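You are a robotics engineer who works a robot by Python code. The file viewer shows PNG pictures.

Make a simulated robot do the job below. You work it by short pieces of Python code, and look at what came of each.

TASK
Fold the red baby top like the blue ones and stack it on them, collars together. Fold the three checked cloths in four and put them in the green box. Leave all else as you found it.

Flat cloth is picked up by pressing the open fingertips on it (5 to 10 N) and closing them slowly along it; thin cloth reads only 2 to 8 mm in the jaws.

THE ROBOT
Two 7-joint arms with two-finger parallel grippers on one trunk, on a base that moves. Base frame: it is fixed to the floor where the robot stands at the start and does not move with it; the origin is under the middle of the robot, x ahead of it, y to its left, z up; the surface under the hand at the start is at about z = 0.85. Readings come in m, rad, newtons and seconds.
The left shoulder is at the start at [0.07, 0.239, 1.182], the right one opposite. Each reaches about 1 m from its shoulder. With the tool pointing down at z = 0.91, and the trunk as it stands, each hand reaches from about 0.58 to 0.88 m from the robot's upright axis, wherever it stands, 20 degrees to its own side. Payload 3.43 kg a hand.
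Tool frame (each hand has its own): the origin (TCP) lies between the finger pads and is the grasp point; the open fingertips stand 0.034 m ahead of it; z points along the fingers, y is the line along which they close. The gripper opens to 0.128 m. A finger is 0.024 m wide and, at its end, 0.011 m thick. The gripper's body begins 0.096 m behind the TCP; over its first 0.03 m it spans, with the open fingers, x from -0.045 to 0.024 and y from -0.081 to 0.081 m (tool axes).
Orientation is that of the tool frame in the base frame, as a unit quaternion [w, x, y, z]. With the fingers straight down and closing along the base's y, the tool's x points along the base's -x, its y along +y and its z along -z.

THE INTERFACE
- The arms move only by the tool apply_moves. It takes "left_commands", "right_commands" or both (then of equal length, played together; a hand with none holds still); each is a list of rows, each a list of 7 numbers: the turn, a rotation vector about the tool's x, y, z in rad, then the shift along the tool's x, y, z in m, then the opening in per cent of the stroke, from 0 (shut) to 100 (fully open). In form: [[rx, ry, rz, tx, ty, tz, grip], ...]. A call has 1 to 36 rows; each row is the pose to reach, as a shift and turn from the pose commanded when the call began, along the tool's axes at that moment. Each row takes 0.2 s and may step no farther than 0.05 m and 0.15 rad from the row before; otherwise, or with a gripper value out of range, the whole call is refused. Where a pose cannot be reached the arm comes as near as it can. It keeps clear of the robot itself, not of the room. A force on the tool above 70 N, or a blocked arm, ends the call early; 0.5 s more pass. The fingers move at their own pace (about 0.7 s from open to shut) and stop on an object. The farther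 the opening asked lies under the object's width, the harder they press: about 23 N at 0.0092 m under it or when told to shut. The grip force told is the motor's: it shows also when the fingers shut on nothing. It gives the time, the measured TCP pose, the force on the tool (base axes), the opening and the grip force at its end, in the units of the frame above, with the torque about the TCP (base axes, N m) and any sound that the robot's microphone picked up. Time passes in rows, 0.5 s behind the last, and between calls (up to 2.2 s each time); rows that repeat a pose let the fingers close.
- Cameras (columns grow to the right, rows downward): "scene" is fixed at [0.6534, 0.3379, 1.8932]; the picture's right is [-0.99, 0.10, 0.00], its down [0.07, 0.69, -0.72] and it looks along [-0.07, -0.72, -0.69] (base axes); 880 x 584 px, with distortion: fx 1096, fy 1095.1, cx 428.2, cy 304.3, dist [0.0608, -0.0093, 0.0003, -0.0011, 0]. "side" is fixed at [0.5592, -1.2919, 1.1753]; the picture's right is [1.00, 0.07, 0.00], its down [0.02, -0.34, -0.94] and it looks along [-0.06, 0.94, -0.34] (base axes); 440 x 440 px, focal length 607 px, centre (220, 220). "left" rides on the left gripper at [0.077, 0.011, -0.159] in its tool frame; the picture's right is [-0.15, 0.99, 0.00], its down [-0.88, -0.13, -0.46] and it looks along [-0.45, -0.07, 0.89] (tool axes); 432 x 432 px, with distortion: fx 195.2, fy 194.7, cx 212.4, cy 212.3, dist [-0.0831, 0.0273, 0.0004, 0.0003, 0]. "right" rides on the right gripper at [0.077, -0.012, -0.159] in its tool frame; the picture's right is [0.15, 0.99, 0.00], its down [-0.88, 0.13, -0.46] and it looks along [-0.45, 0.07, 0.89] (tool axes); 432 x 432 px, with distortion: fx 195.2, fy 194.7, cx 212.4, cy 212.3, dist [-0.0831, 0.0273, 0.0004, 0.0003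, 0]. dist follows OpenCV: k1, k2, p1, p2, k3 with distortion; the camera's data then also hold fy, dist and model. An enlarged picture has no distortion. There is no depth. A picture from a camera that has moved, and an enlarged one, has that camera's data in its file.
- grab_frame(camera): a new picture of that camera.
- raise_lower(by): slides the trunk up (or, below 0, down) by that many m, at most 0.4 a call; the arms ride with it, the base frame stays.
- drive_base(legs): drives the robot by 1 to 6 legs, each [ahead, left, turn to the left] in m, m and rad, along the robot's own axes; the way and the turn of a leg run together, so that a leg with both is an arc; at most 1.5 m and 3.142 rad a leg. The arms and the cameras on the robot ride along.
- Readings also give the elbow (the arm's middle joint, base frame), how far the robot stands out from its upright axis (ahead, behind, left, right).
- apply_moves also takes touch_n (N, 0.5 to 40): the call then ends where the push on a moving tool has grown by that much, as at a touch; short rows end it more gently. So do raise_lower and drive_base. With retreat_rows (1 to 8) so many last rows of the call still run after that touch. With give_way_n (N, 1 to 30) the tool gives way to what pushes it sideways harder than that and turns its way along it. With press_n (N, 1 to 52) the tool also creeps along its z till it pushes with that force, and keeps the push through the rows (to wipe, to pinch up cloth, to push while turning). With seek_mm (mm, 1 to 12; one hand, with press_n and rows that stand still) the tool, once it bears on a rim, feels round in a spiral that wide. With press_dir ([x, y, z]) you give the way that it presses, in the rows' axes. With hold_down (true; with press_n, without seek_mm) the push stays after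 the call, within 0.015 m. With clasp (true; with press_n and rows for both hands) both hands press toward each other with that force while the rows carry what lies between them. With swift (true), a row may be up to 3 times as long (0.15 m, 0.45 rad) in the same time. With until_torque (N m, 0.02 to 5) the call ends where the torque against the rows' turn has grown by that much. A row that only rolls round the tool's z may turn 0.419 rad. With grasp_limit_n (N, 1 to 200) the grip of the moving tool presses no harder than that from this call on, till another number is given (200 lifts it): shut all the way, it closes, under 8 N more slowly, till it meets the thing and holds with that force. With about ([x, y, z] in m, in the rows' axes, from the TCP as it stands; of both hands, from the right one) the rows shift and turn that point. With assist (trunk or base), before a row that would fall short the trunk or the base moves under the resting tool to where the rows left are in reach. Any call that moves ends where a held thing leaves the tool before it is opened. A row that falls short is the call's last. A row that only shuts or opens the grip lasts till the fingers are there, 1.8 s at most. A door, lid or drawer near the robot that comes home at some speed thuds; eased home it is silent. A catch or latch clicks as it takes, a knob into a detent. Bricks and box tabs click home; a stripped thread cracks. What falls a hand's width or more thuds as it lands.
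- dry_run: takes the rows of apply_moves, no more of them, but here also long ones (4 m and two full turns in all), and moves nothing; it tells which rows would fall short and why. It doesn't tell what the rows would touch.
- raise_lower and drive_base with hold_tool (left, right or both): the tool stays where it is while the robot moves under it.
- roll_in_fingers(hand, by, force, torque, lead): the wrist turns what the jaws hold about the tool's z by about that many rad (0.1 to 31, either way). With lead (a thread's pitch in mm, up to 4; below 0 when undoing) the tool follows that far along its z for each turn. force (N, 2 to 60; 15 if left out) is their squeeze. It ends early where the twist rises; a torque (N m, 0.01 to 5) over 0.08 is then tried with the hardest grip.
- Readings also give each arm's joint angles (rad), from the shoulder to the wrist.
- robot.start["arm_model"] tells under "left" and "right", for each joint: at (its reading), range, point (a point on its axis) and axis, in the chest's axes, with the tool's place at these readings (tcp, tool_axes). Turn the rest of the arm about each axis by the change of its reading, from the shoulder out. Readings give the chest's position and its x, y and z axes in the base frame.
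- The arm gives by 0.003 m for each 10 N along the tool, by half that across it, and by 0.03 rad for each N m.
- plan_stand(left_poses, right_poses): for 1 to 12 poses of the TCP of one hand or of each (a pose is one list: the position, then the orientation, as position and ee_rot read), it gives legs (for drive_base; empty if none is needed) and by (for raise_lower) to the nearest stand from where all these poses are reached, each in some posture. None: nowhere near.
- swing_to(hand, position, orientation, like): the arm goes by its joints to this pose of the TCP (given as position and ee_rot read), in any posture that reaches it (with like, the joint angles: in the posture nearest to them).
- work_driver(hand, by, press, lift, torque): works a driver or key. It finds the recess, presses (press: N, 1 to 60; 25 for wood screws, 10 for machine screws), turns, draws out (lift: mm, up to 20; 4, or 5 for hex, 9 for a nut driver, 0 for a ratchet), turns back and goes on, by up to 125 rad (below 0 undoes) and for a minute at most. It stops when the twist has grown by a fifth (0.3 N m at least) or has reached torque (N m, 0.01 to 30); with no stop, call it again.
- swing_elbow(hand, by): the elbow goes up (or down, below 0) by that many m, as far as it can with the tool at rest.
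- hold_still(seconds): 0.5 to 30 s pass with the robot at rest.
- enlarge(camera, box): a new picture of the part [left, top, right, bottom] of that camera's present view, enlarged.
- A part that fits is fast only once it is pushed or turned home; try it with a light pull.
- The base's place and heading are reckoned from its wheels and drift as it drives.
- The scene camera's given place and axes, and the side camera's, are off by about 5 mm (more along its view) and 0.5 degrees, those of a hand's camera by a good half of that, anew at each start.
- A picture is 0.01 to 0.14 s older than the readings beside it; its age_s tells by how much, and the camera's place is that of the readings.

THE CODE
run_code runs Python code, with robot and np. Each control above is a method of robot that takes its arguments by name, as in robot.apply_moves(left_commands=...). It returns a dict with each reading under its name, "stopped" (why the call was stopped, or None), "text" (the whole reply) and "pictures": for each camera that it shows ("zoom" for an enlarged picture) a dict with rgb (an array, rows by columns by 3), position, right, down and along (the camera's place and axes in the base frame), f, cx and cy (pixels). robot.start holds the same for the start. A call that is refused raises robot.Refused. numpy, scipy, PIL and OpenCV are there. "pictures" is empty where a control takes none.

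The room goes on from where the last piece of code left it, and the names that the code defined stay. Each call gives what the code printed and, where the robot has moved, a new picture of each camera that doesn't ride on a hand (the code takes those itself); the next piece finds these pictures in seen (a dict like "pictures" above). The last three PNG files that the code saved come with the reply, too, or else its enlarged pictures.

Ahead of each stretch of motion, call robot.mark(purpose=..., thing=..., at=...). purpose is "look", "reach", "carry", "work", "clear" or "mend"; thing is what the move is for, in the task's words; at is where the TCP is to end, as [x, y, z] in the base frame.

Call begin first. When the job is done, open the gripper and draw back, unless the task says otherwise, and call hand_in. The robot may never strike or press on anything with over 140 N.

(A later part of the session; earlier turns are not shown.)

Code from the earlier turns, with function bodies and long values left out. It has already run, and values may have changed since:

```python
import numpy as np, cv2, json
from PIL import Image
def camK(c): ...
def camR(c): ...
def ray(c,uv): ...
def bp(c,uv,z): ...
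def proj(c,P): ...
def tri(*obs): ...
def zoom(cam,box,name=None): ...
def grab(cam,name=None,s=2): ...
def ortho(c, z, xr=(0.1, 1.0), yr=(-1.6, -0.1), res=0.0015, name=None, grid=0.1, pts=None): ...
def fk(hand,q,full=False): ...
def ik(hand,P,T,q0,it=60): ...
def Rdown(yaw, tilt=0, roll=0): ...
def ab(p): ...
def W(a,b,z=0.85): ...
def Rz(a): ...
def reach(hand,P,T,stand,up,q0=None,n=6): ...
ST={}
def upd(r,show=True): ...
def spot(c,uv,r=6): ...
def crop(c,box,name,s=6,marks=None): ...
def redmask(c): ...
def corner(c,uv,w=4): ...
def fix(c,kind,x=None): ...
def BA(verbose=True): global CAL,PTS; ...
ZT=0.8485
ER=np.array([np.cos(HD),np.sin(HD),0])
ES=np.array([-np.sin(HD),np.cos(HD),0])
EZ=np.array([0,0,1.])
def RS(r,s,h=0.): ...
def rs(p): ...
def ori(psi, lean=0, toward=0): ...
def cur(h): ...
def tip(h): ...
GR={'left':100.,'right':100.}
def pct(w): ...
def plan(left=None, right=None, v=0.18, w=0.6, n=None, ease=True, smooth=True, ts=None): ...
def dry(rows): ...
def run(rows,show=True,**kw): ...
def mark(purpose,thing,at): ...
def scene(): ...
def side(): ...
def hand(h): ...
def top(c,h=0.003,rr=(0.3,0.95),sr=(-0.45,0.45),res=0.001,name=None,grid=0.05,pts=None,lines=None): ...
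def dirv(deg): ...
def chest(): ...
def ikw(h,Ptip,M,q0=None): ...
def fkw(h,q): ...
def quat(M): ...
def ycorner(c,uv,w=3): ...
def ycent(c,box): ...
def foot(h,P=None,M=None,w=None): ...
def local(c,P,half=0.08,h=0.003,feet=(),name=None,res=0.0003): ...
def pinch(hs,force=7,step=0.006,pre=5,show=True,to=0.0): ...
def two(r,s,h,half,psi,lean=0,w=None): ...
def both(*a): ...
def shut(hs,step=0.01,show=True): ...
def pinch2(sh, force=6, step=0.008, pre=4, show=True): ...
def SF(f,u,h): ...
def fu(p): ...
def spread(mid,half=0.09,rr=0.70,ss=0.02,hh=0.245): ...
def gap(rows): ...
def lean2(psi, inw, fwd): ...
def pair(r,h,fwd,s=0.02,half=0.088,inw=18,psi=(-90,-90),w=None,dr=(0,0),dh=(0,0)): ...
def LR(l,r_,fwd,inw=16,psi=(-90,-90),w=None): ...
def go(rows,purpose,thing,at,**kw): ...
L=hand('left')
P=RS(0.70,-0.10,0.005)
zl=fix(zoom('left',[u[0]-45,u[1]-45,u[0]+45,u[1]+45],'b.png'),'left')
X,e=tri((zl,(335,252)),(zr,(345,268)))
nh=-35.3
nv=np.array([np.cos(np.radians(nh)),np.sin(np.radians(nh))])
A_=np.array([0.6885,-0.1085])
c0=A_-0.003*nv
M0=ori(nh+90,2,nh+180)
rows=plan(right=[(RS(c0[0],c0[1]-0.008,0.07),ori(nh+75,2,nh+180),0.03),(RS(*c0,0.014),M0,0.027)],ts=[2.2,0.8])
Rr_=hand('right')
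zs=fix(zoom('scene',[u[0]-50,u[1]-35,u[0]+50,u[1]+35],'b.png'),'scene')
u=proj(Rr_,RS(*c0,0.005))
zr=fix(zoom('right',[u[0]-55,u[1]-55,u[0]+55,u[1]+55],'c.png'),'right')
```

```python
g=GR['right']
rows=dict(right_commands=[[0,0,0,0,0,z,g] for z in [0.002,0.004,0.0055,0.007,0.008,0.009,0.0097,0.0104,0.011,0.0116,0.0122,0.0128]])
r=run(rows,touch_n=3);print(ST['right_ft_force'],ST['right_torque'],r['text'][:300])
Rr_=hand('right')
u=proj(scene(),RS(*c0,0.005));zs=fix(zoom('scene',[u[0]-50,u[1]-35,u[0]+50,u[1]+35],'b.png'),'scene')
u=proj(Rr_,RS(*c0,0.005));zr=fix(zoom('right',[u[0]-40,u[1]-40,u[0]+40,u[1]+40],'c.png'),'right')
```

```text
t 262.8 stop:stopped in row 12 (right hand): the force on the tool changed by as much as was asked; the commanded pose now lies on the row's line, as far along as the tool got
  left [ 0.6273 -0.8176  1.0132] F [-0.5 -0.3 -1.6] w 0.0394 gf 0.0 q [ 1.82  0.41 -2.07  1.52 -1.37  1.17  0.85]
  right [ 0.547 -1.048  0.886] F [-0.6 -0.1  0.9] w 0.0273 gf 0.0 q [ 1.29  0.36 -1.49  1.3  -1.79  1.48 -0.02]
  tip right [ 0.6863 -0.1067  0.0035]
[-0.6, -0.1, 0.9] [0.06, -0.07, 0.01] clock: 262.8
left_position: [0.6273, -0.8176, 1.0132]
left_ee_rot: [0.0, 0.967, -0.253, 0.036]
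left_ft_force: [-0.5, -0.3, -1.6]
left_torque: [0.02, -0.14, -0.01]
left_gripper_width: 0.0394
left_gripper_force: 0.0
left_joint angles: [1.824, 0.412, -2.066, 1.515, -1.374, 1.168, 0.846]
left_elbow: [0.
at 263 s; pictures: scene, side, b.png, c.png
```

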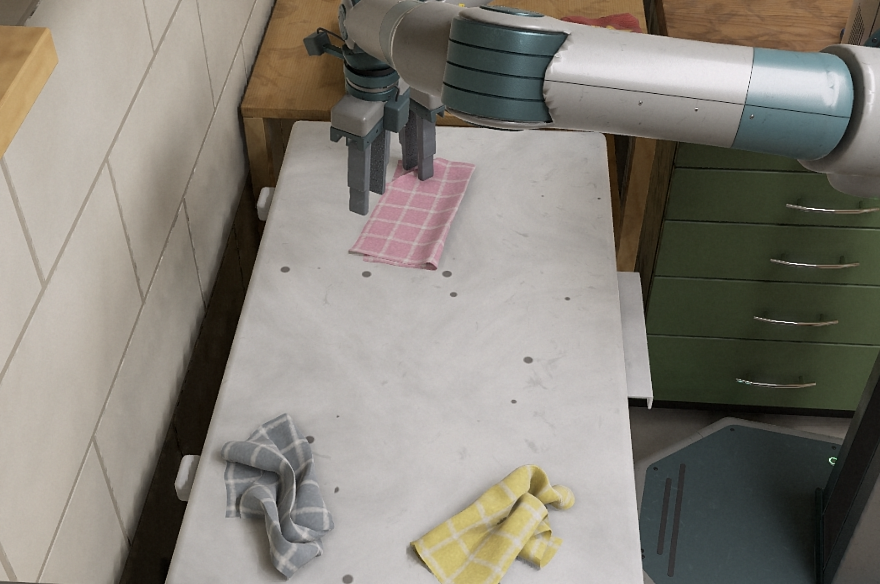

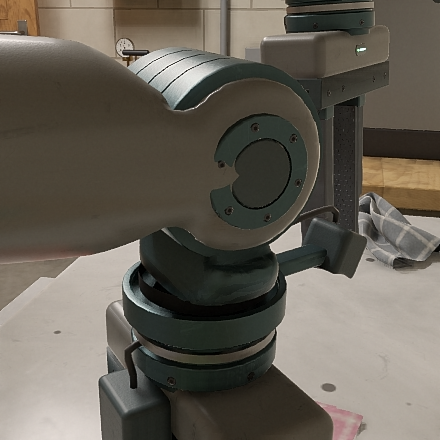

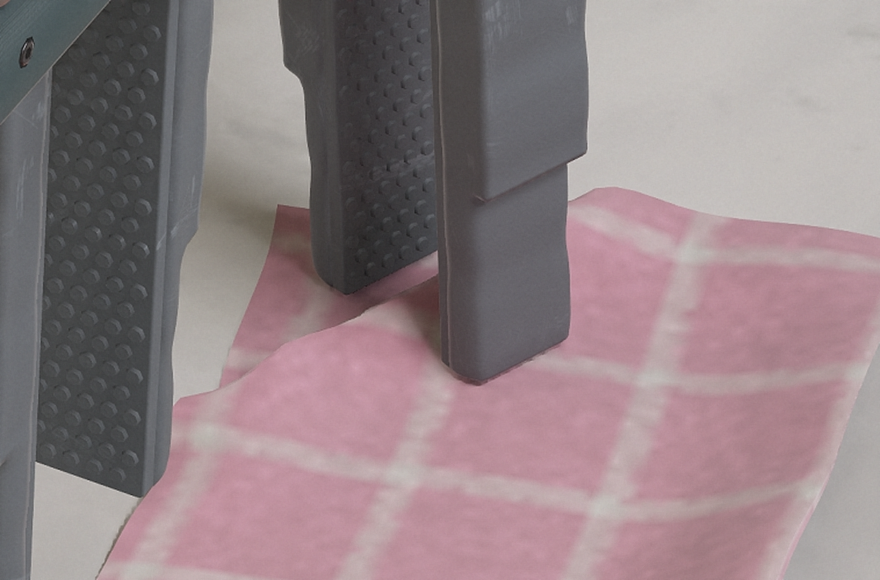

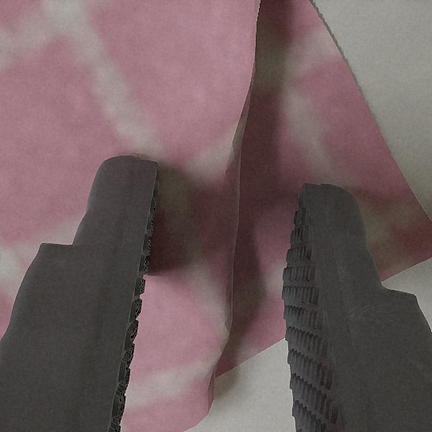

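```python
p,M=cur('right');nw=dirv(nh)
rows=[]
for k,(f,gw) in enumerate([(0,1),(0.15,0.82),(0.35,0.62),(0.55,0.42),(0.75,0.22),(0.92,0),(1,0),(1,0)]):
    t=(-0.0125*f*nw+np.array([0,0,0.0015]))@M
    rows.append([0,0,0]+t.tolist()+[g*gw])
r=run(dict(right_commands=rows));print(ST['right_ft_force'],ST['right_torque'])
Rr_=hand('right')
u=proj(scene(),RS(*c0,0.005));zs=fix(zoom('scene',[u[0]-50,u[1]-35,u[0]+50,u[1]+35],'b.png'),'scene')
u=proj(Rr_,tip('right'));zr=fix(zoom('right',[u[0]-50,u[1]-55,u[0]+50,u[1]+45],'c.png'),'right')
```

```text
t 264.5 stop:None
  left [ 0.6273 -0.8176  1.0135] F [-0.7 -0.4 -1.5] w 0.0394 gf 0.1 q [ 1.82  0.41 -2.07  1.52 -1.37  1.17  0.85]
  right [ 0.5396 -1.0372  0.8873] F [-0.3 -0.3 -0.5] w 0.0020 gf 22.9 q [ 1.28  0.37 -1.5   1.34 -1.8   1.48  0.02]
  tip right [ 0.6757 -0.099   0.0048]
[-0.3, -0.3, -0.5] [0.05, -0.06, 0.01]
at 265 s; pictures: scene, side, b.png, c.png
```

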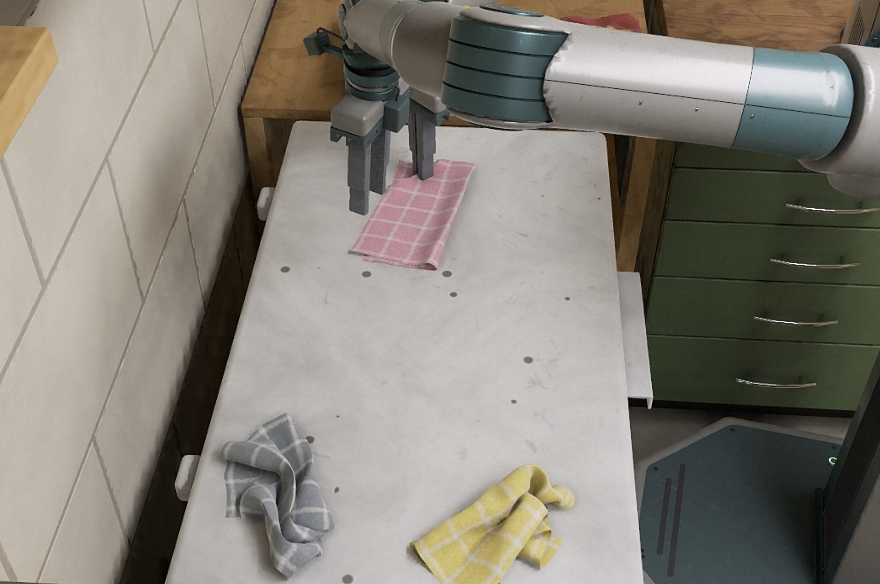

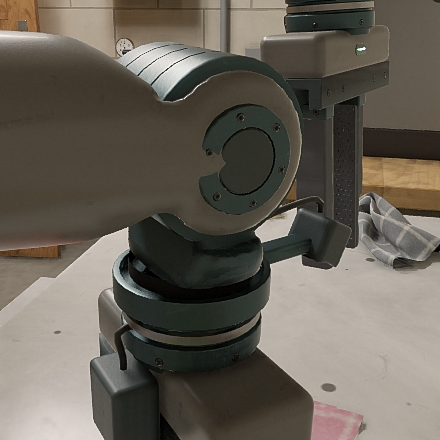

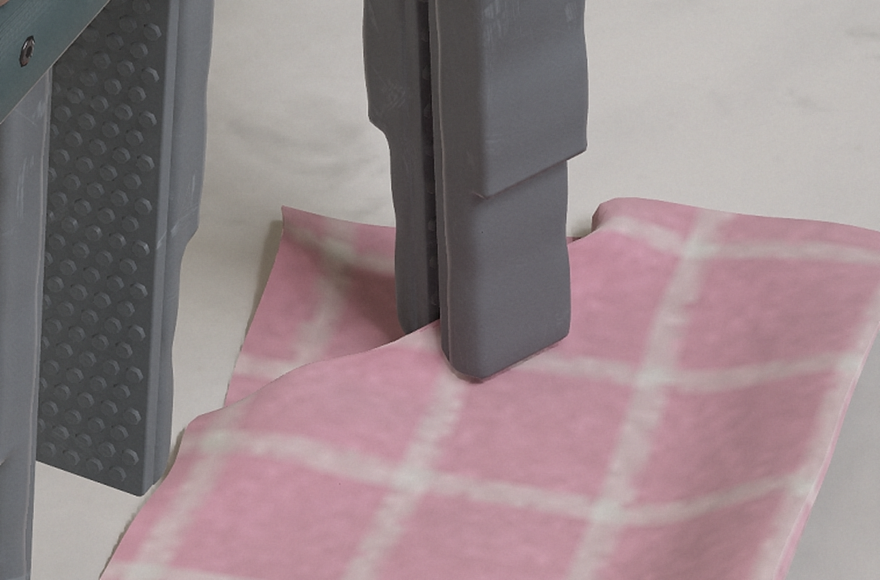

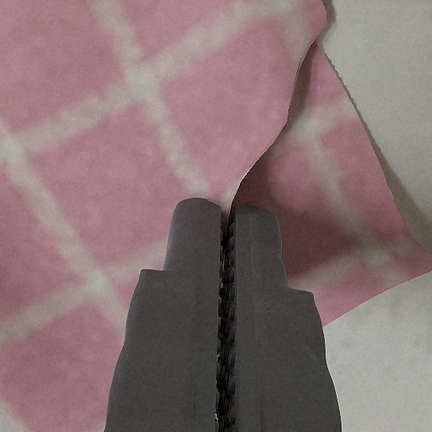

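```python
c1=rs(tip('right'))[:2]
rows=plan(right=[(RS(*(c1-0.004*nv),0.025),ori(nh+90,8,nh),None),(RS(*(c1-0.016*nv),0.052),ori(nh+90,32,nh),None)],ts=[0.6,1.1])
r=go(rows,'mend','pink checked cloth',RS(*(c1-0.016*nv),0.052))
Rr_=hand('right');L=hand('left')
u=proj(scene(),RS(*c0,0.02));zs=fix(zoom('scene',[u[0]-55,u[1]-40,u[0]+55,u[1]+40],'b.png'),'scene')
u=proj(Rr_,tip('right'));zr=fix(zoom('right',[u[0]-60,u[1]-70,u[0]+60,u[1]+50],'c.png'),'right')
u=proj(L,tip('right'));zl=fix(zoom('left',[u[0]-55,u[1]-55,u[0]+55,u[1]+55],'a.png'),'left')
```

```text
rows 10 | every row is in reach
t 267.0 stop:None
  left [ 0.6273 -0.8174  1.0135] F [-0.6 -0.7 -1.5] w 0.0394 gf 0.1 q [ 1.82  0.41 -2.07  1.52 -1.37  1.17  0.85]
  right [ 0.5194 -1.0089  0.9296] F [ 1.4  0.4 -0.9] w 0.0020 gf 23.5 q [ 1.37  0.3  -1.71  1.75 -2.28  1.7   0.54]
  tip right [ 0.6629 -0.0899  0.0522]
at 267 s; pictures: scene, side, b.png, c.png, a.png
```

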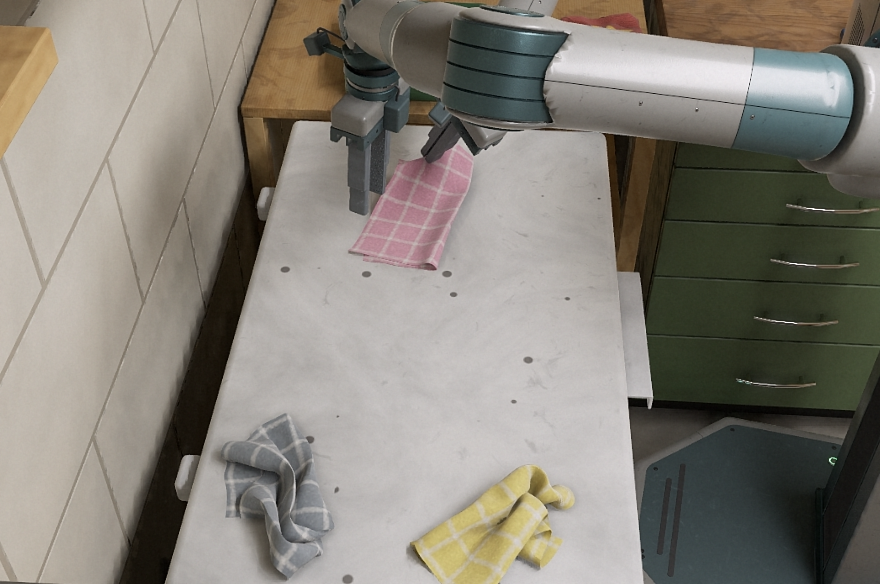

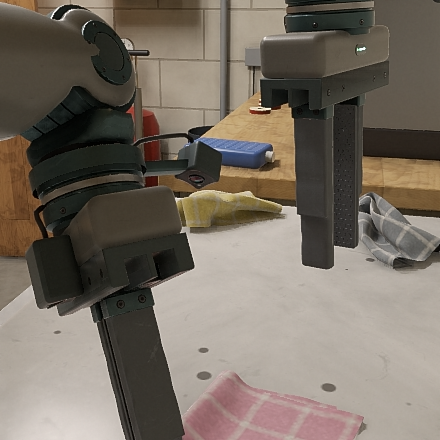

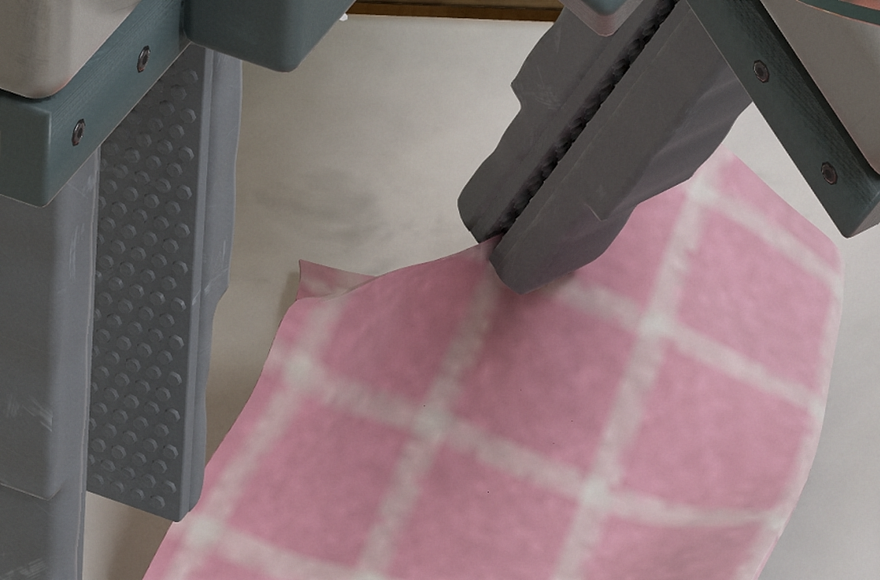

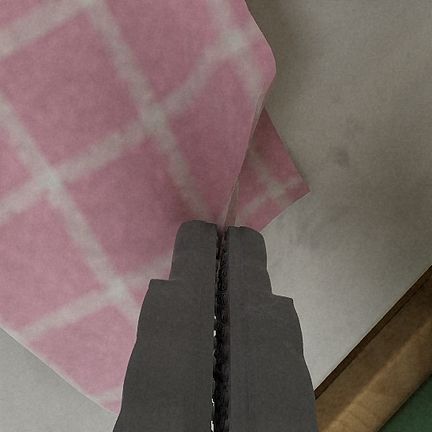

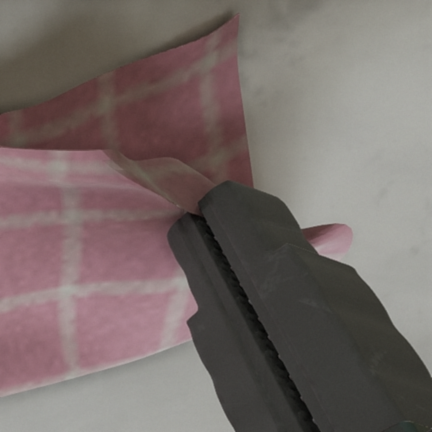

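```python
T=rs(tip('right'))
def nt(P):
    q=rs(P)-T;return np.array([q[:2]@nv,q[:2]@np.array([-nv[1],nv[0]]),q[2]+T[2]]).round(4)
print('cams',nt(zl['position']),nt(zr['position']),nt(zs['position']))
for uv in [(103,150),(135,160),(175,158),(215,183),(345,226)]:
    print(uv)
    for h in (0.05,0.04,0.03,0.02,0.01):
        P=bp(zl,uv,ZT+h);print('   ',nt(P),proj(zr,P).round(),proj(zs,P).round())
u=proj(Rr_,tip('right'));zr2=fix(zoom('right',[u[0]-25,u[1]-60,u[0]+40,u[1]+5],'c.png'),'right')
u=proj(L,tip('right'));zl2=fix(zoom('left',[u[0]-33,u[1]-40,u[0]+33,u[1]+26],'a.png'),'left')
for n in 'ac': im=Image.open(n+'.png');im.resize((864,864),Image.LANCZOS).save(n+'.png')
```

```text
cams [-0.0474  0.2124  0.3282] [-0.1109  0.0789  0.211 ] [-1.0532  0.8779  1.045 ]
(103, 150)
    [0.0086 0.052  0.05  ] [266.  79.] [306. 314.]
    [0.0107 0.0462 0.04  ] [249.  92.] [322. 338.]
    [0.0127 0.0404 0.03  ] [233. 104.] [338. 361.]
    [0.0147 0.0347 0.02  ] [219. 115.] [354. 384.]
    [0.0167 0.0289 0.01  ] [207. 125.] [370. 407.]
(135, 160)
    [0.0091 0.0393 0.05  ] [259. 124.] [352. 290.]
    [0.0111 0.0331 0.04  ] [243. 137.] [369. 313.]
    [0.0131 0.0268 0.03  ] [228. 148.] [387. 335.]
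    [0.0152 0.0206 0.02  ] [214. 158.] [404. 357.]
    [0.0172 0.0144 0.01  ] [202. 167.] [421. 379.]
(175, 158)
    [0.0138 0.0262 0.05  ] [265. 169.] [386. 256.]
    [0.016  0.0195 0.04  ] [249. 180.] [405. 277.]
    [0.0182 0.0128 0.03  ] [234. 189.] [423. 299.]
    [0.0204 0.0061 0.02  ] [221. 198.] [441. 320.]
    [ 0.0226 -0.0006  0.01  ] [209. 206.] [459. 341.]
(215, 183)
    [0.0108 0.0076 0.05  ] [246. 227.] [464. 229.]
    [0.0129 0.0002 0.04  ] [231. 237.] [484. 250.]
    [ 0.015  -0.0072  0.03  ] [217. 246.] [505. 270.]
    [ 0.017  -0.0145  0.02  ] [205. 253.] [525. 290.]
    [ 0.0191 -0.0219  0.01  ] [194. 260.] [545. 310.]
(345, 226)
    [ 0.0119 -0.0466  0.05  ] [224. 374.] [655. 131.]
    [ 0.0141 -0.0559  0.04  ] [210. 380.] [681. 148.]
    [ 0.0162 -0.0652  0.03  ] [198. 386.] [706. 166.]
    [ 0.0183 -0.0745  0.02  ] [188. 391.] [731. 183.]
    [ 0.0205 -0.0838  0.01  ] [178. 396.] [756. 200.]
at 267 s; pictures: a.png, c.png
```

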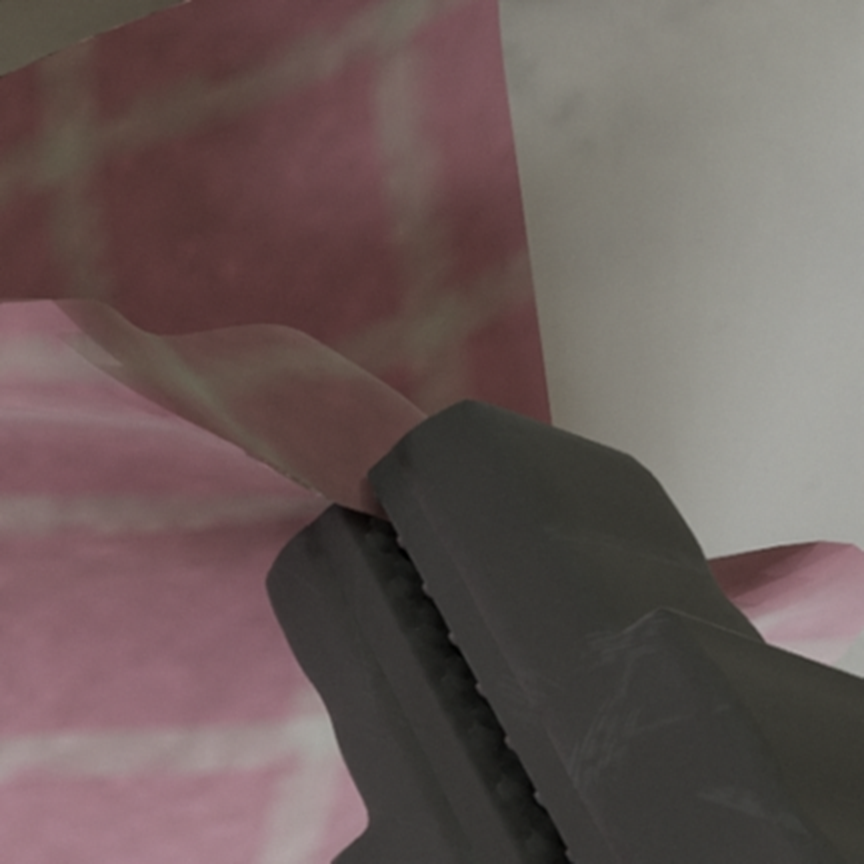

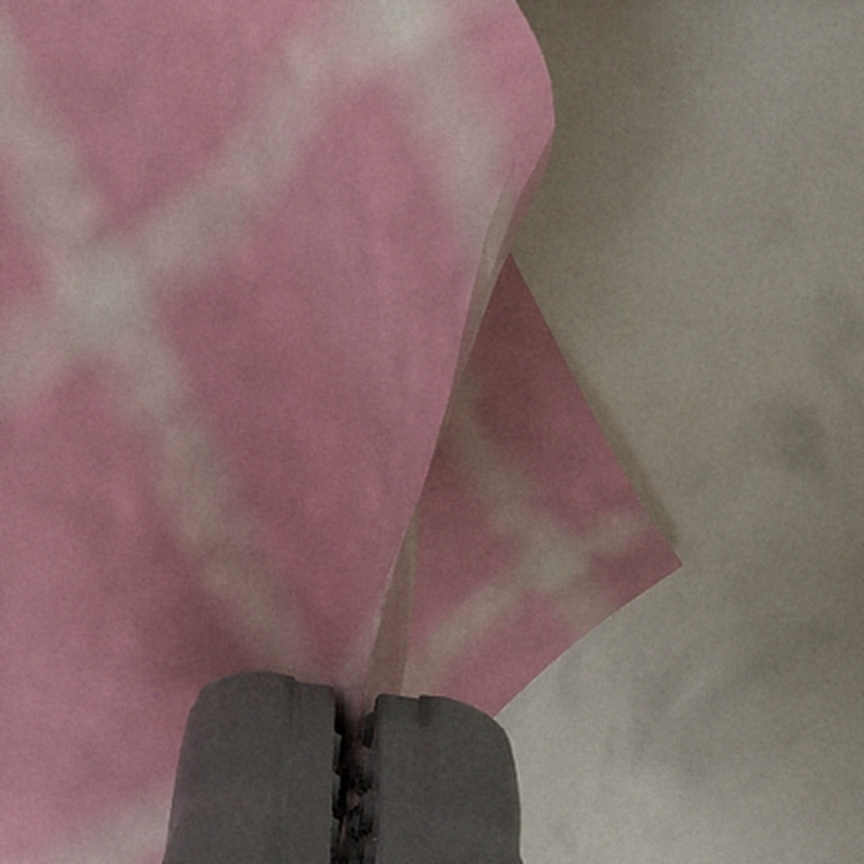

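```python
rows=plan(right=[(RS(*(c1-0.003*nv),0.037),ori(nh+90,43,nh),None),(RS(*(c1-0.010*nv),0.024),ori(nh+90,45,nh),None),(RS(*(c1-0.017*nv),0.0145),ori(nh+90,42,nh),None)],ts=[0.7,0.5,0.6])
r=go(rows,'mend','pink checked cloth',RS(*(c1-0.017*nv),0.0145))
Rr_=hand('right');L=hand('left')
u=proj(scene(),RS(*c0,0.01));zs=fix(zoom('scene',[u[0]-55,u[1]-40,u[0]+55,u[1]+40],'b.png'),'scene')
u=proj(Rr_,tip('right'));zr=fix(zoom('right',[u[0]-50,u[1]-70,u[0]+50,u[1]+30],'c.png'),'right')
u=proj(L,tip('right'));zl=fix(zoom('left',[u[0]-45,u[1]-50,u[0]+45,u[1]+40],'a.png'),'left')
```

```text
rows 11 | every row is in reach
t 269.6 stop:None
  left [ 0.6274 -0.8172  1.0135] F [-0.1 -0.3 -1.3] w 0.0394 gf 0.1 q [ 1.82  0.41 -2.07  1.52 -1.37  1.17  0.85]
  right [ 0.5154 -1.0039  0.8881] F [ 1.2  0.3 -0.6] w 0.0020 gf 23.6 q [ 1.4   0.2  -1.95  1.73 -2.38  1.68  0.72]
  tip right [ 0.6613 -0.0893  0.0143]
at 270 s; pictures: scene, side, b.png, c.png, a.png
```

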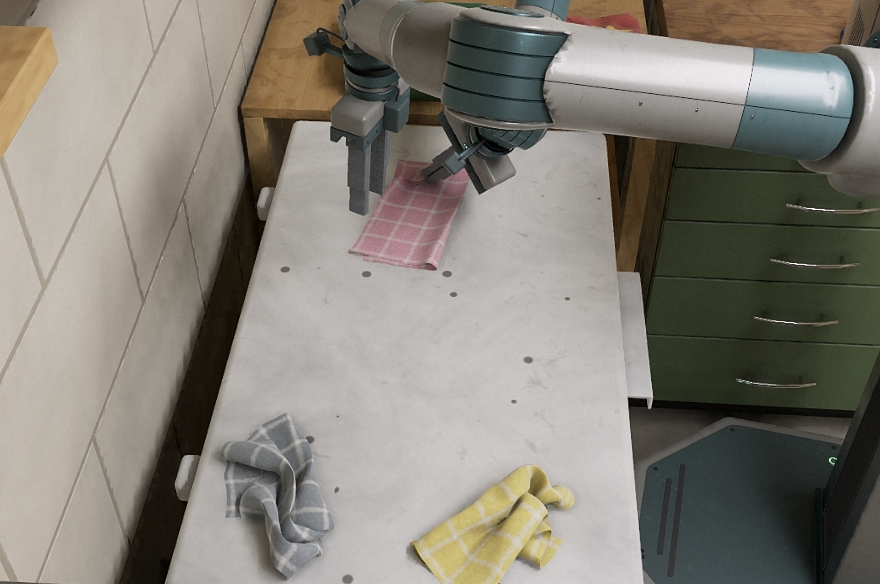

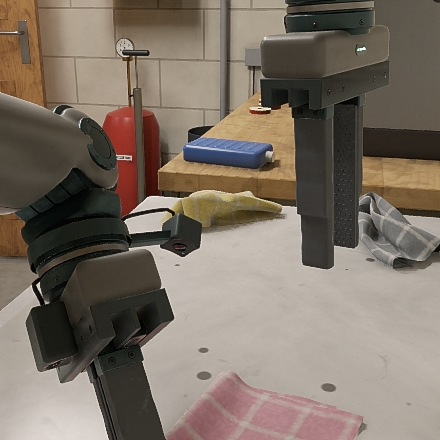

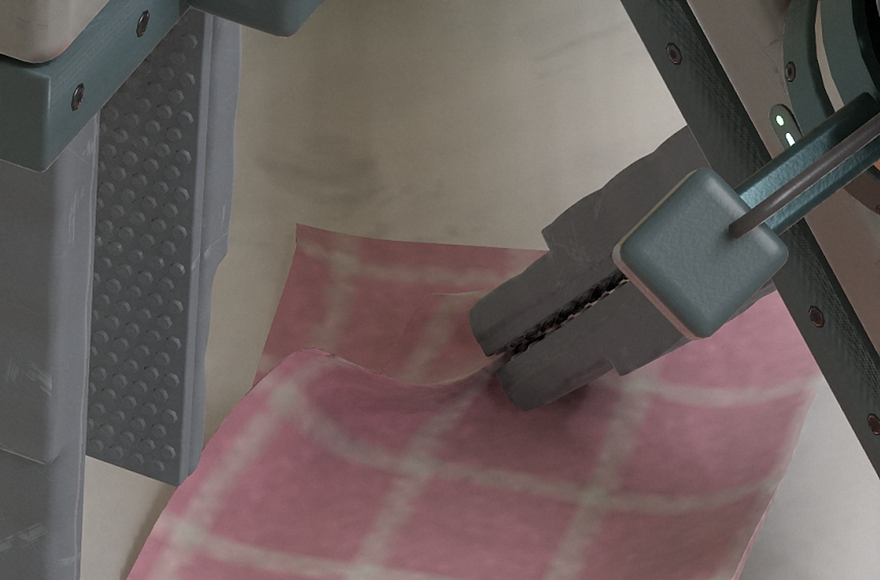

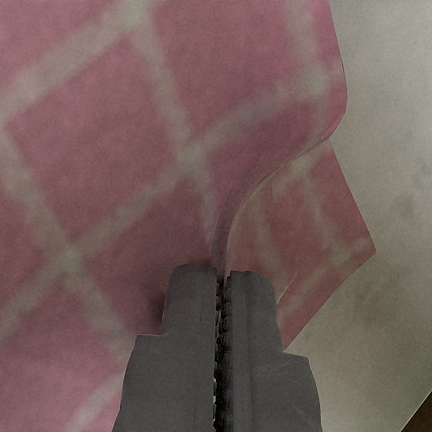

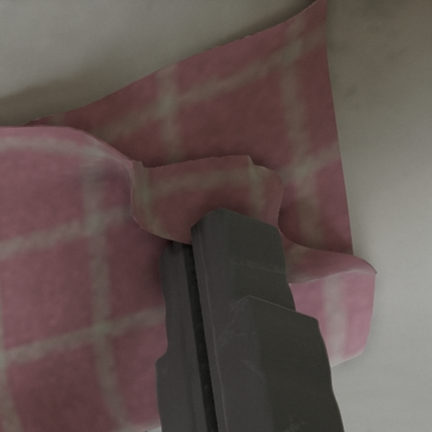

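```python
rows=plan(right=[(RS(*(c1-0.014*nv),0.025),ori(nh+90,45,nh),None),(RS(*(c1+0.003*nv),0.024),ori(nh+90,44,nh),None),(RS(*(c1+0.005*nv),0.017),ori(nh+90,36,nh),0.0),(RS(*(c1+0.012*nv),0.020),ori(nh+90,28,nh),0.020)],ts=[0.4,0.5,0.4,0.8])
r=go(rows,'mend','pink checked cloth',RS(*(c1+0.012*nv),0.02))
Rr_=hand('right');L=hand('left')
u=proj(scene(),RS(*c0,0.01));zs=fix(zoom('scene',[u[0]-55,u[1]-40,u[0]+55,u[1]+40],'b.png'),'scene')
u=proj(Rr_,tip('right'));zr=fix(zoom('right',[u[0]-50,u[1]-70,u[0]+50,u[1]+30],'c.png'),'right')
u=proj(L,tip('right'));zl=fix(zoom('left',[u[0]-45,u[1]-50,u[0]+45,u[1]+40],'a.png'),'left')
```

```text
rows 12 | every row is in reach
t 272.3 stop:None
  left [ 0.6273 -0.8175  1.0135] F [-0.5 -0.4 -1.5] w 0.0394 gf 0.0 q [ 1.82  0.41 -2.07  1.52 -1.37  1.17  0.85]
  right [ 0.5367 -1.0337  0.8984] F [ 0.3  1.  -1.6] w 0.0183 gf 0.1 q [ 1.43  0.31 -1.83  1.64 -2.18  1.49  0.5 ]
  tip right [ 0.6859 -0.1062  0.0199]
at 272 s; pictures: scene, side, b.png, c.png, a.png
```

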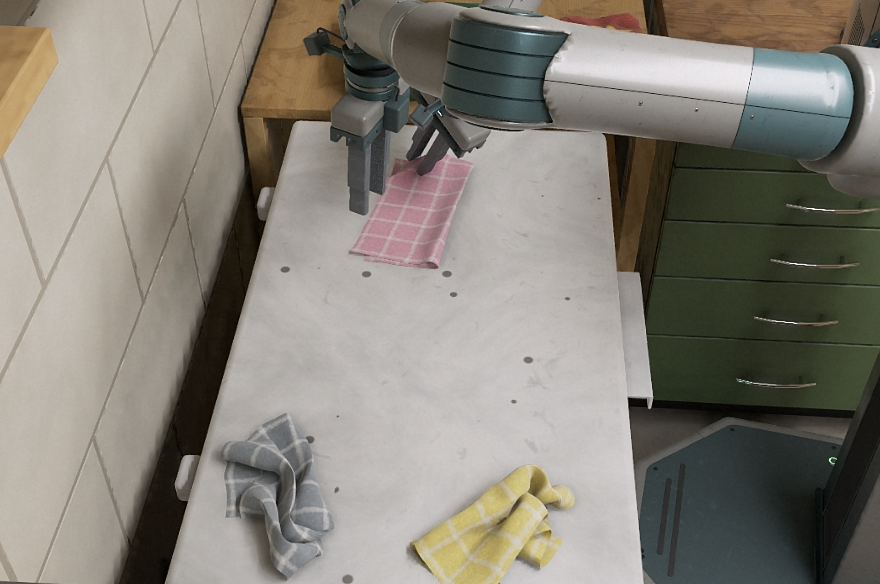

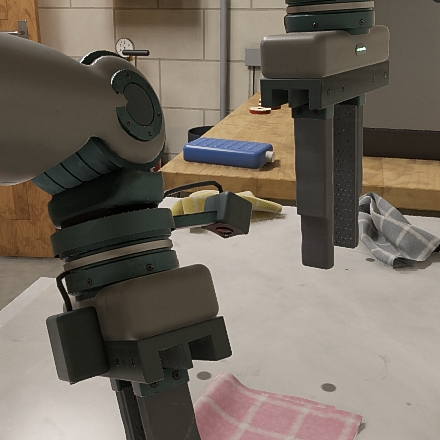

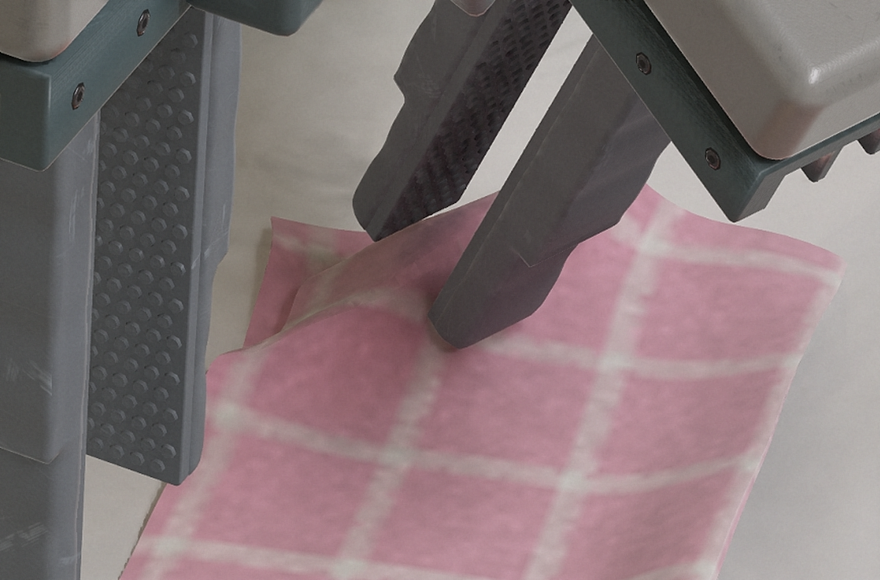

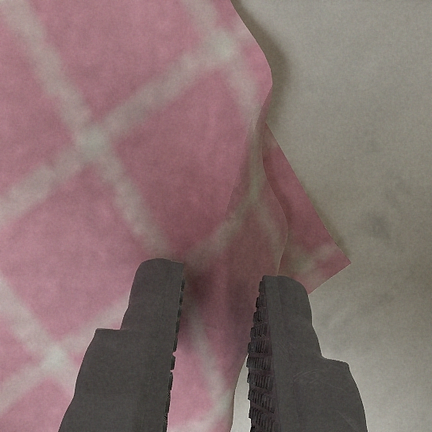

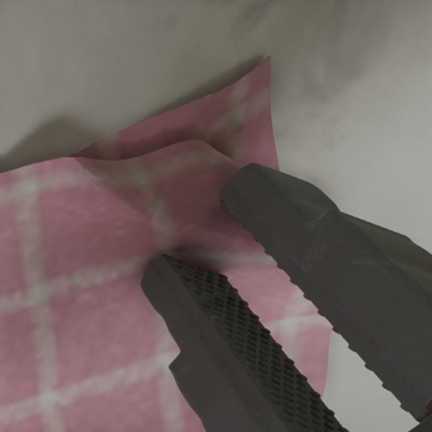

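```python
X,e=tri((zs,(300,285)),(zl,(195,141)),(zr,(288,230)));print(rs(X),e)
X,e=tri((zs,(272,217)),(zl,(270,57)),(zr,(351,263)));print('bot',rs(X),e)
X,e=tri((zs,(245,348)),(zl,(75,157)),(zr,(263,122)));print('crease end',rs(X),e)
top(L,0.004,(0.55,0.78),(-0.18,0.16),0.0004,name='a.png',grid=0.02)
u=proj(scene(),RS(0.66,0.0,0.0));zs2=fix(zoom('scene',[u[0]-90,u[1]-70,u[0]+90,u[1]+70],'b.png'),'scene')
top(zs2,0.004,(0.55,0.78),(-0.18,0.16),0.0004,name='c.png',grid=0.02)
```

```text
[ 0.717  -0.1096  0.0047] [0.0016, 0.0009, 0.0009]
bot [ 0.7326 -0.1358  0.0007] [0.0001, 0.0007, 0.0006]
crease end [ 0.7217 -0.0753  0.0083] [0.0023, 0.0045, 0.0025]
at 272 s; pictures: a.png, b.png, c.png
```

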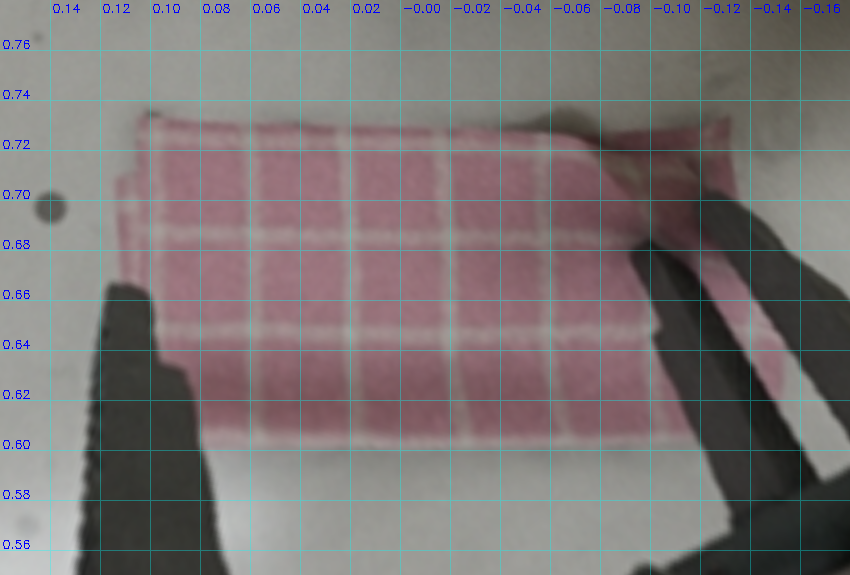

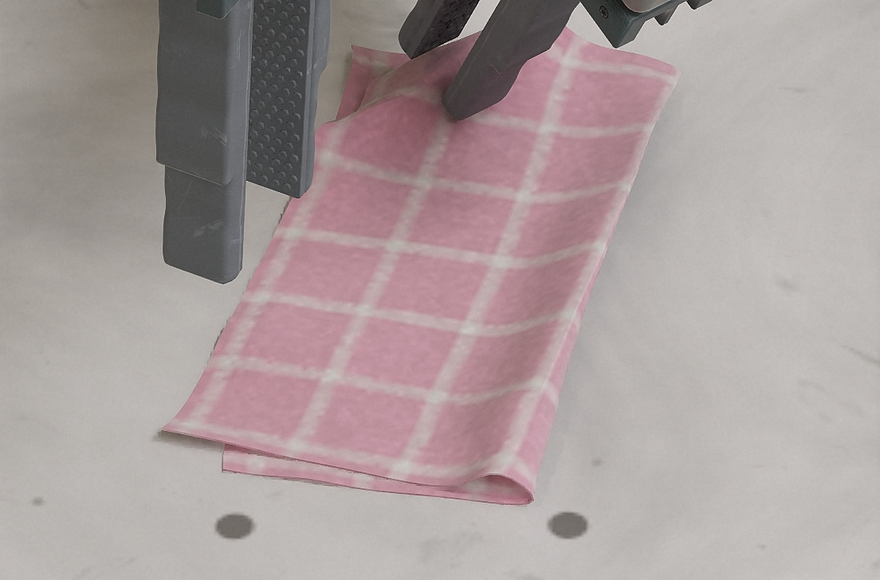

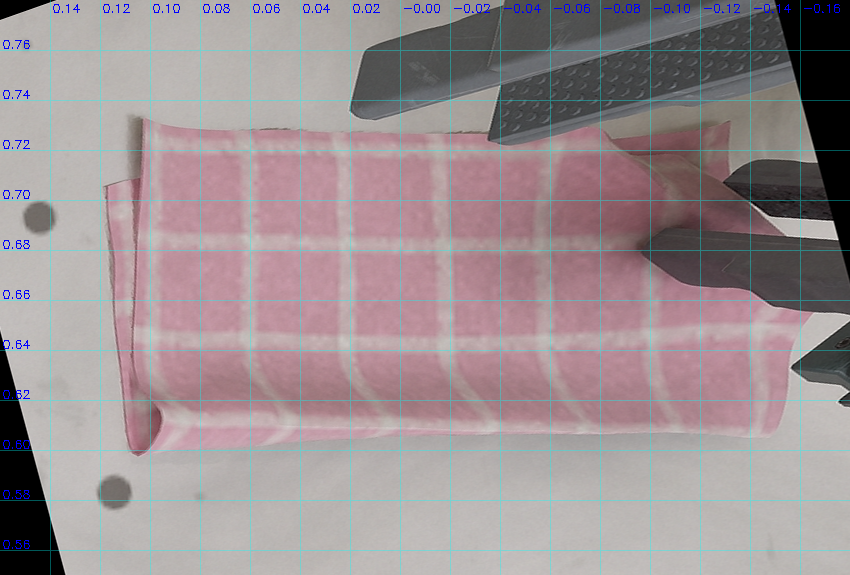

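```python
zy=fix(zoom('scene',[395,445,595,584],'a.png'),'scene')
top(zy,0.004,(0.30,0.60),(0.36,0.66),0.0004,name='b.png',grid=0.02)
zg=fix(zoom('scene',[180,400,400,584],'c.png'),'scene')
print(rs(bp(scene(),(412,543),ZT+0.008)))
```

```text
[0.5092 0.5624 0.008 ]
at 272 s; pictures: a.png, b.png, c.png
```

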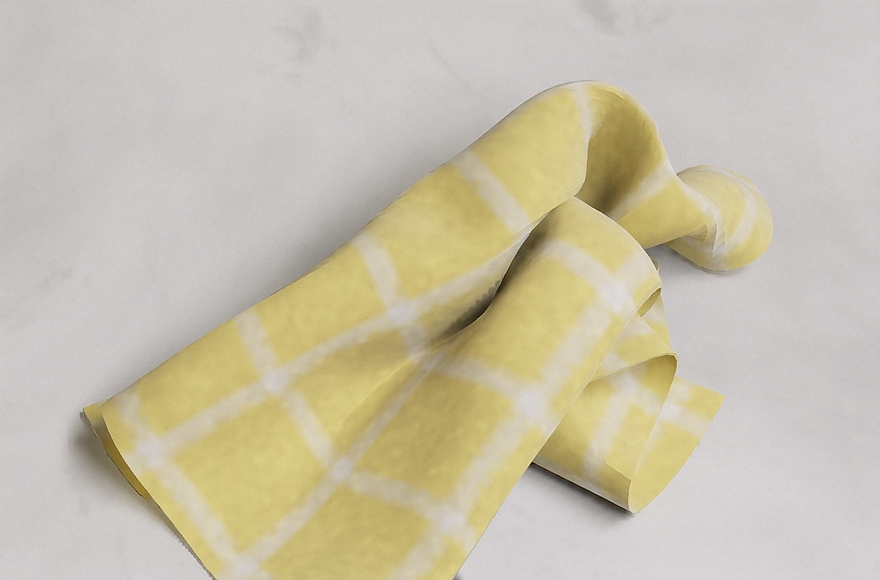

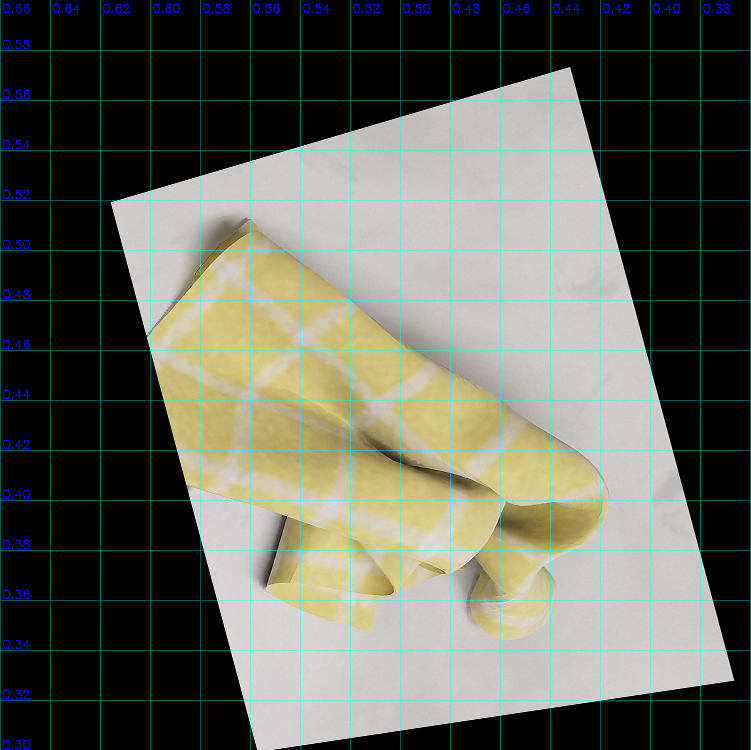

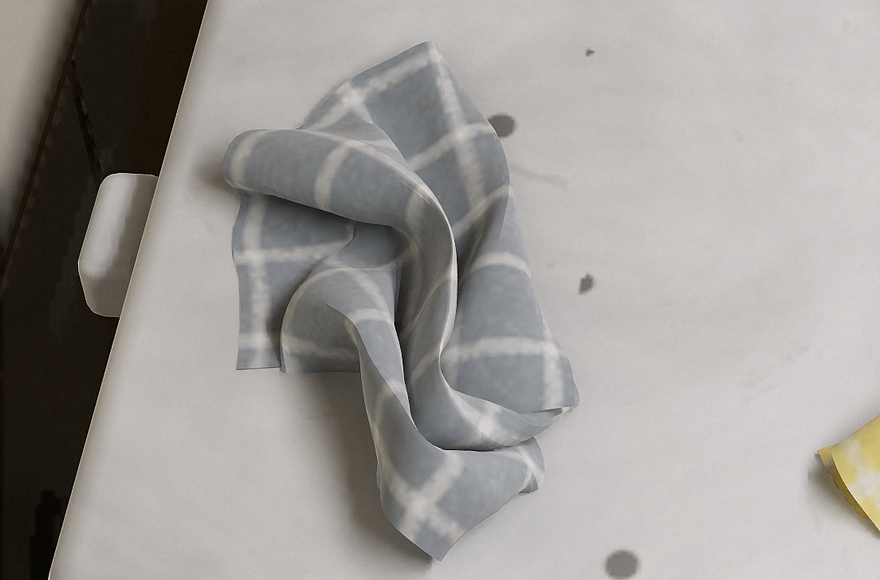

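```python
Rw=[(RS(0.682,-0.108,0.034),ori(45,18,nh),0.026),(RS(0.672,-0.113,0.036),ori(10,3,nh),0.034),(RS(0.670,-0.114,0.016),ori(0),0.034)]
Lw=[(RS(0.64,0.22,0.15),ori(-5),0.04),(RS(0.48,0.44,0.16),ori(20),0.04),(RS(0.43,0.50,0.15),ori(30),0.04)]
rows=plan(left=Lw,right=Rw,ts=[0.7,1.4,0.7])
r=go(rows,'reach','pink checked cloth',RS(0.670,-0.114,0.004))
Rr_=hand('right');L=hand('left')
local(Rr_,RS(0.67,-0.114,0),half=0.08,h=0.004,feet=foot('right'),name='a.png')
u=proj(scene(),RS(0.68,-0.11,0.005));zs=fix(zoom('scene',[u[0]-55,u[1]-40,u[0]+55,u[1]+40],'b.png'),'scene')
Image.fromarray(L['rgb']).resize((864,864),Image.LANCZOS).save('c.png')
```

```text
rows 16 | every row is in reach
t 276.6 stop:None
  left [ 0.5058 -0.3902  1.0329] F [ 0.5 -1.1 -0.5] w 0.0394 gf 0.1 q [ 2.04  1.49 -2.09  2.11 -1.57  1.5   1.13]
  right [ 0.5289 -1.0471  0.8985] F [-0.8  0.1 -0.4] w 0.0324 gf 0.1 q [ 1.32  0.41 -1.53  1.42 -1.8   1.47  1.01]
  tip left [0.4303 0.4996 0.1504]
  tip right [ 0.6699 -0.1126  0.016 ]
at 277 s; pictures: scene, side, a.png, b.png, c.png
```

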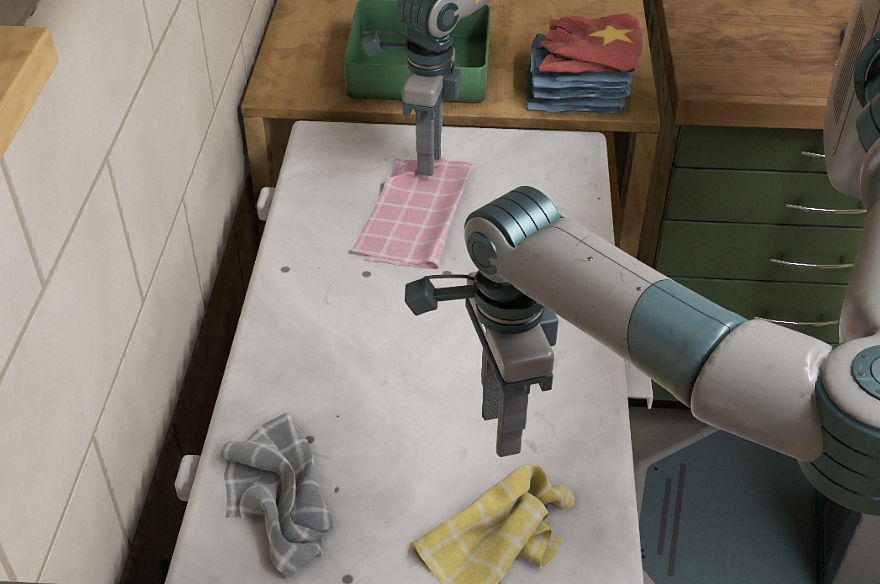

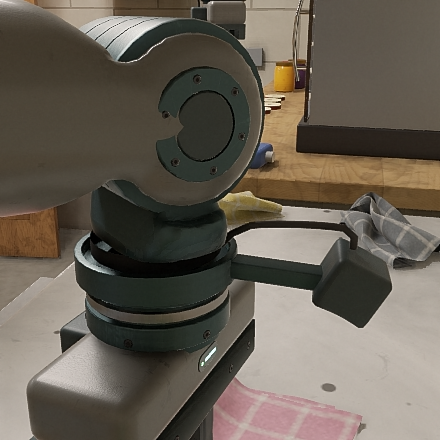

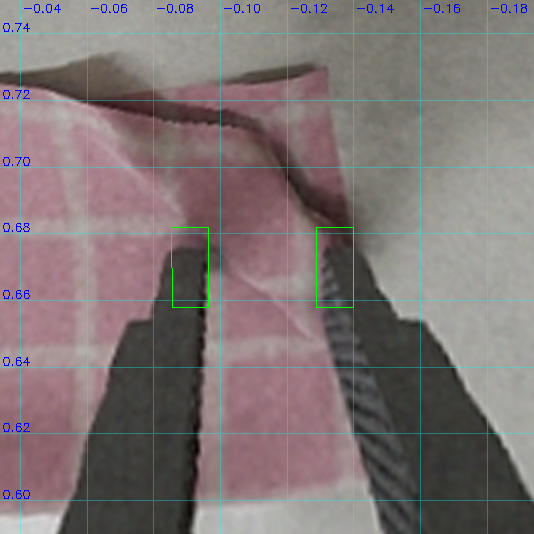

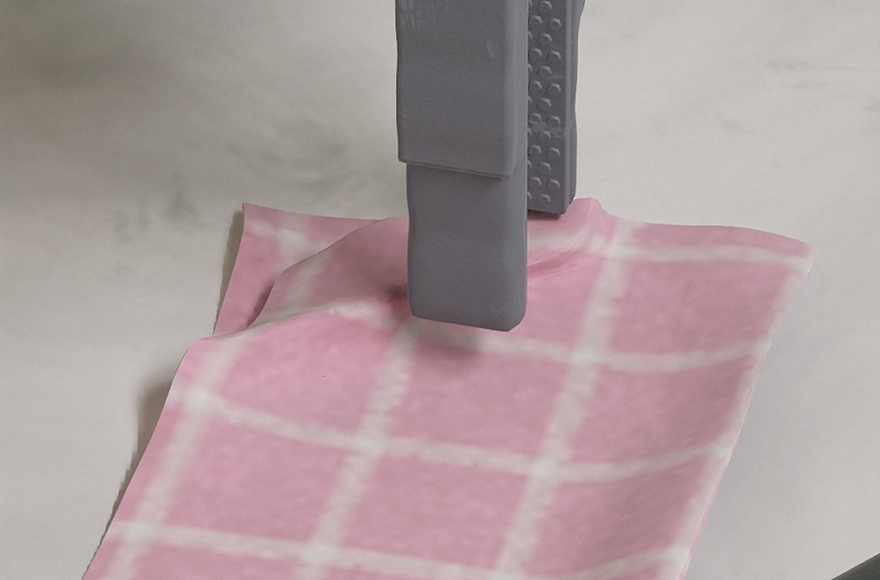

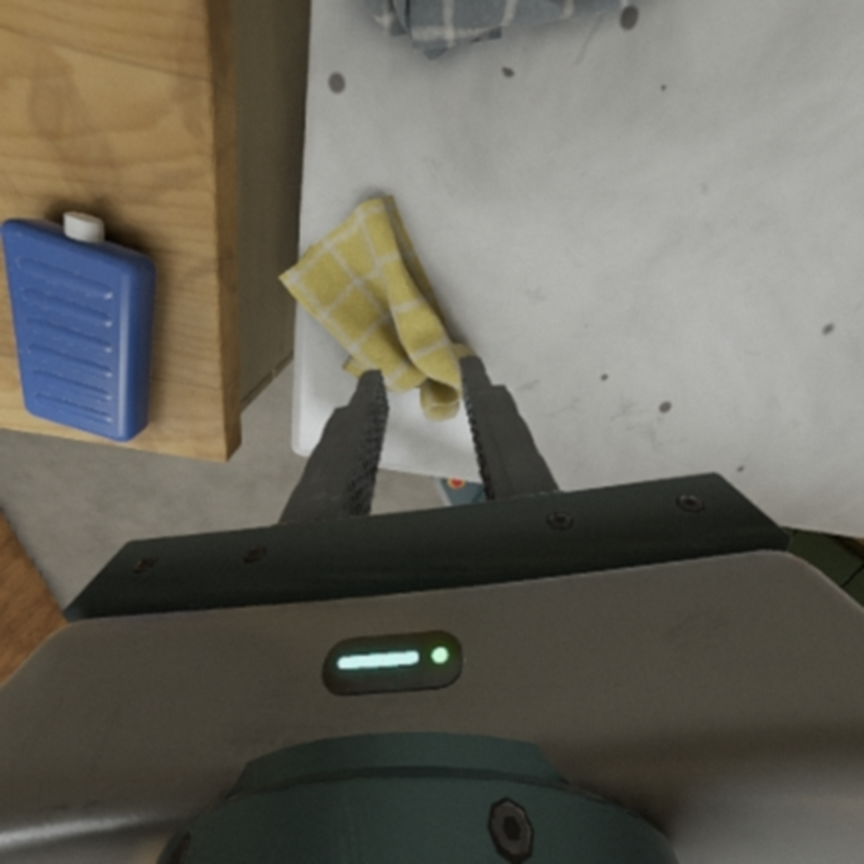

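```python
def pinch3(h,d0,d1,force=6,step=0.008,pre=4):
    M=cur(h)[1];w0=GR[h]*0.00128;n=int(max(2,np.floor(w0/step)));d0=np.array(d0,float);d1=np.array(d1,float)
    rows=[[0,0,0]+(d0@M).tolist()+[GR[h]]]*pre
    for f in np.linspace(0,1,n+1)[1:]: rows.append([0,0,0]+((d0+f*d1)@M).tolist()+[float(GR[h]*(1-f))])
    rows.append(rows[-1])
    return run({h+'_commands':rows},press_n=force)
r=pinch3('right',-0.006*ER-0.007*EZ,0.014*ES)
Rr_=hand('right')
u=proj(scene(),RS(0.68,-0.11,0.005));zs=fix(zoom('scene',[u[0]-55,u[1]-40,u[0]+55,u[1]+40],'b.png'),'scene')
u=proj(Rr_,tip('right'));zr=fix(zoom('right',[u[0]-60,u[1]-90,u[0]+60,u[1]+30],'c.png'),'right')
```

```text
t 278.7 stop:None
  left [ 0.5056 -0.3899  1.033 ] F [ 0.5 -1.2 -0.5] w 0.0394 gf 0.0 q [ 2.04  1.49 -2.09  2.11 -1.57  1.5   1.13]
  right [ 0.5282 -1.0326  0.8863] F [-2.2 -0.9  6.3] w 0.0000 gf 12.3 q [ 1.3   0.38 -1.54  1.41 -1.82  1.46  1.04]
  tip right [ 0.6645 -0.0993  0.0038]
at 279 s; pictures: scene, side, b.png, c.png
```

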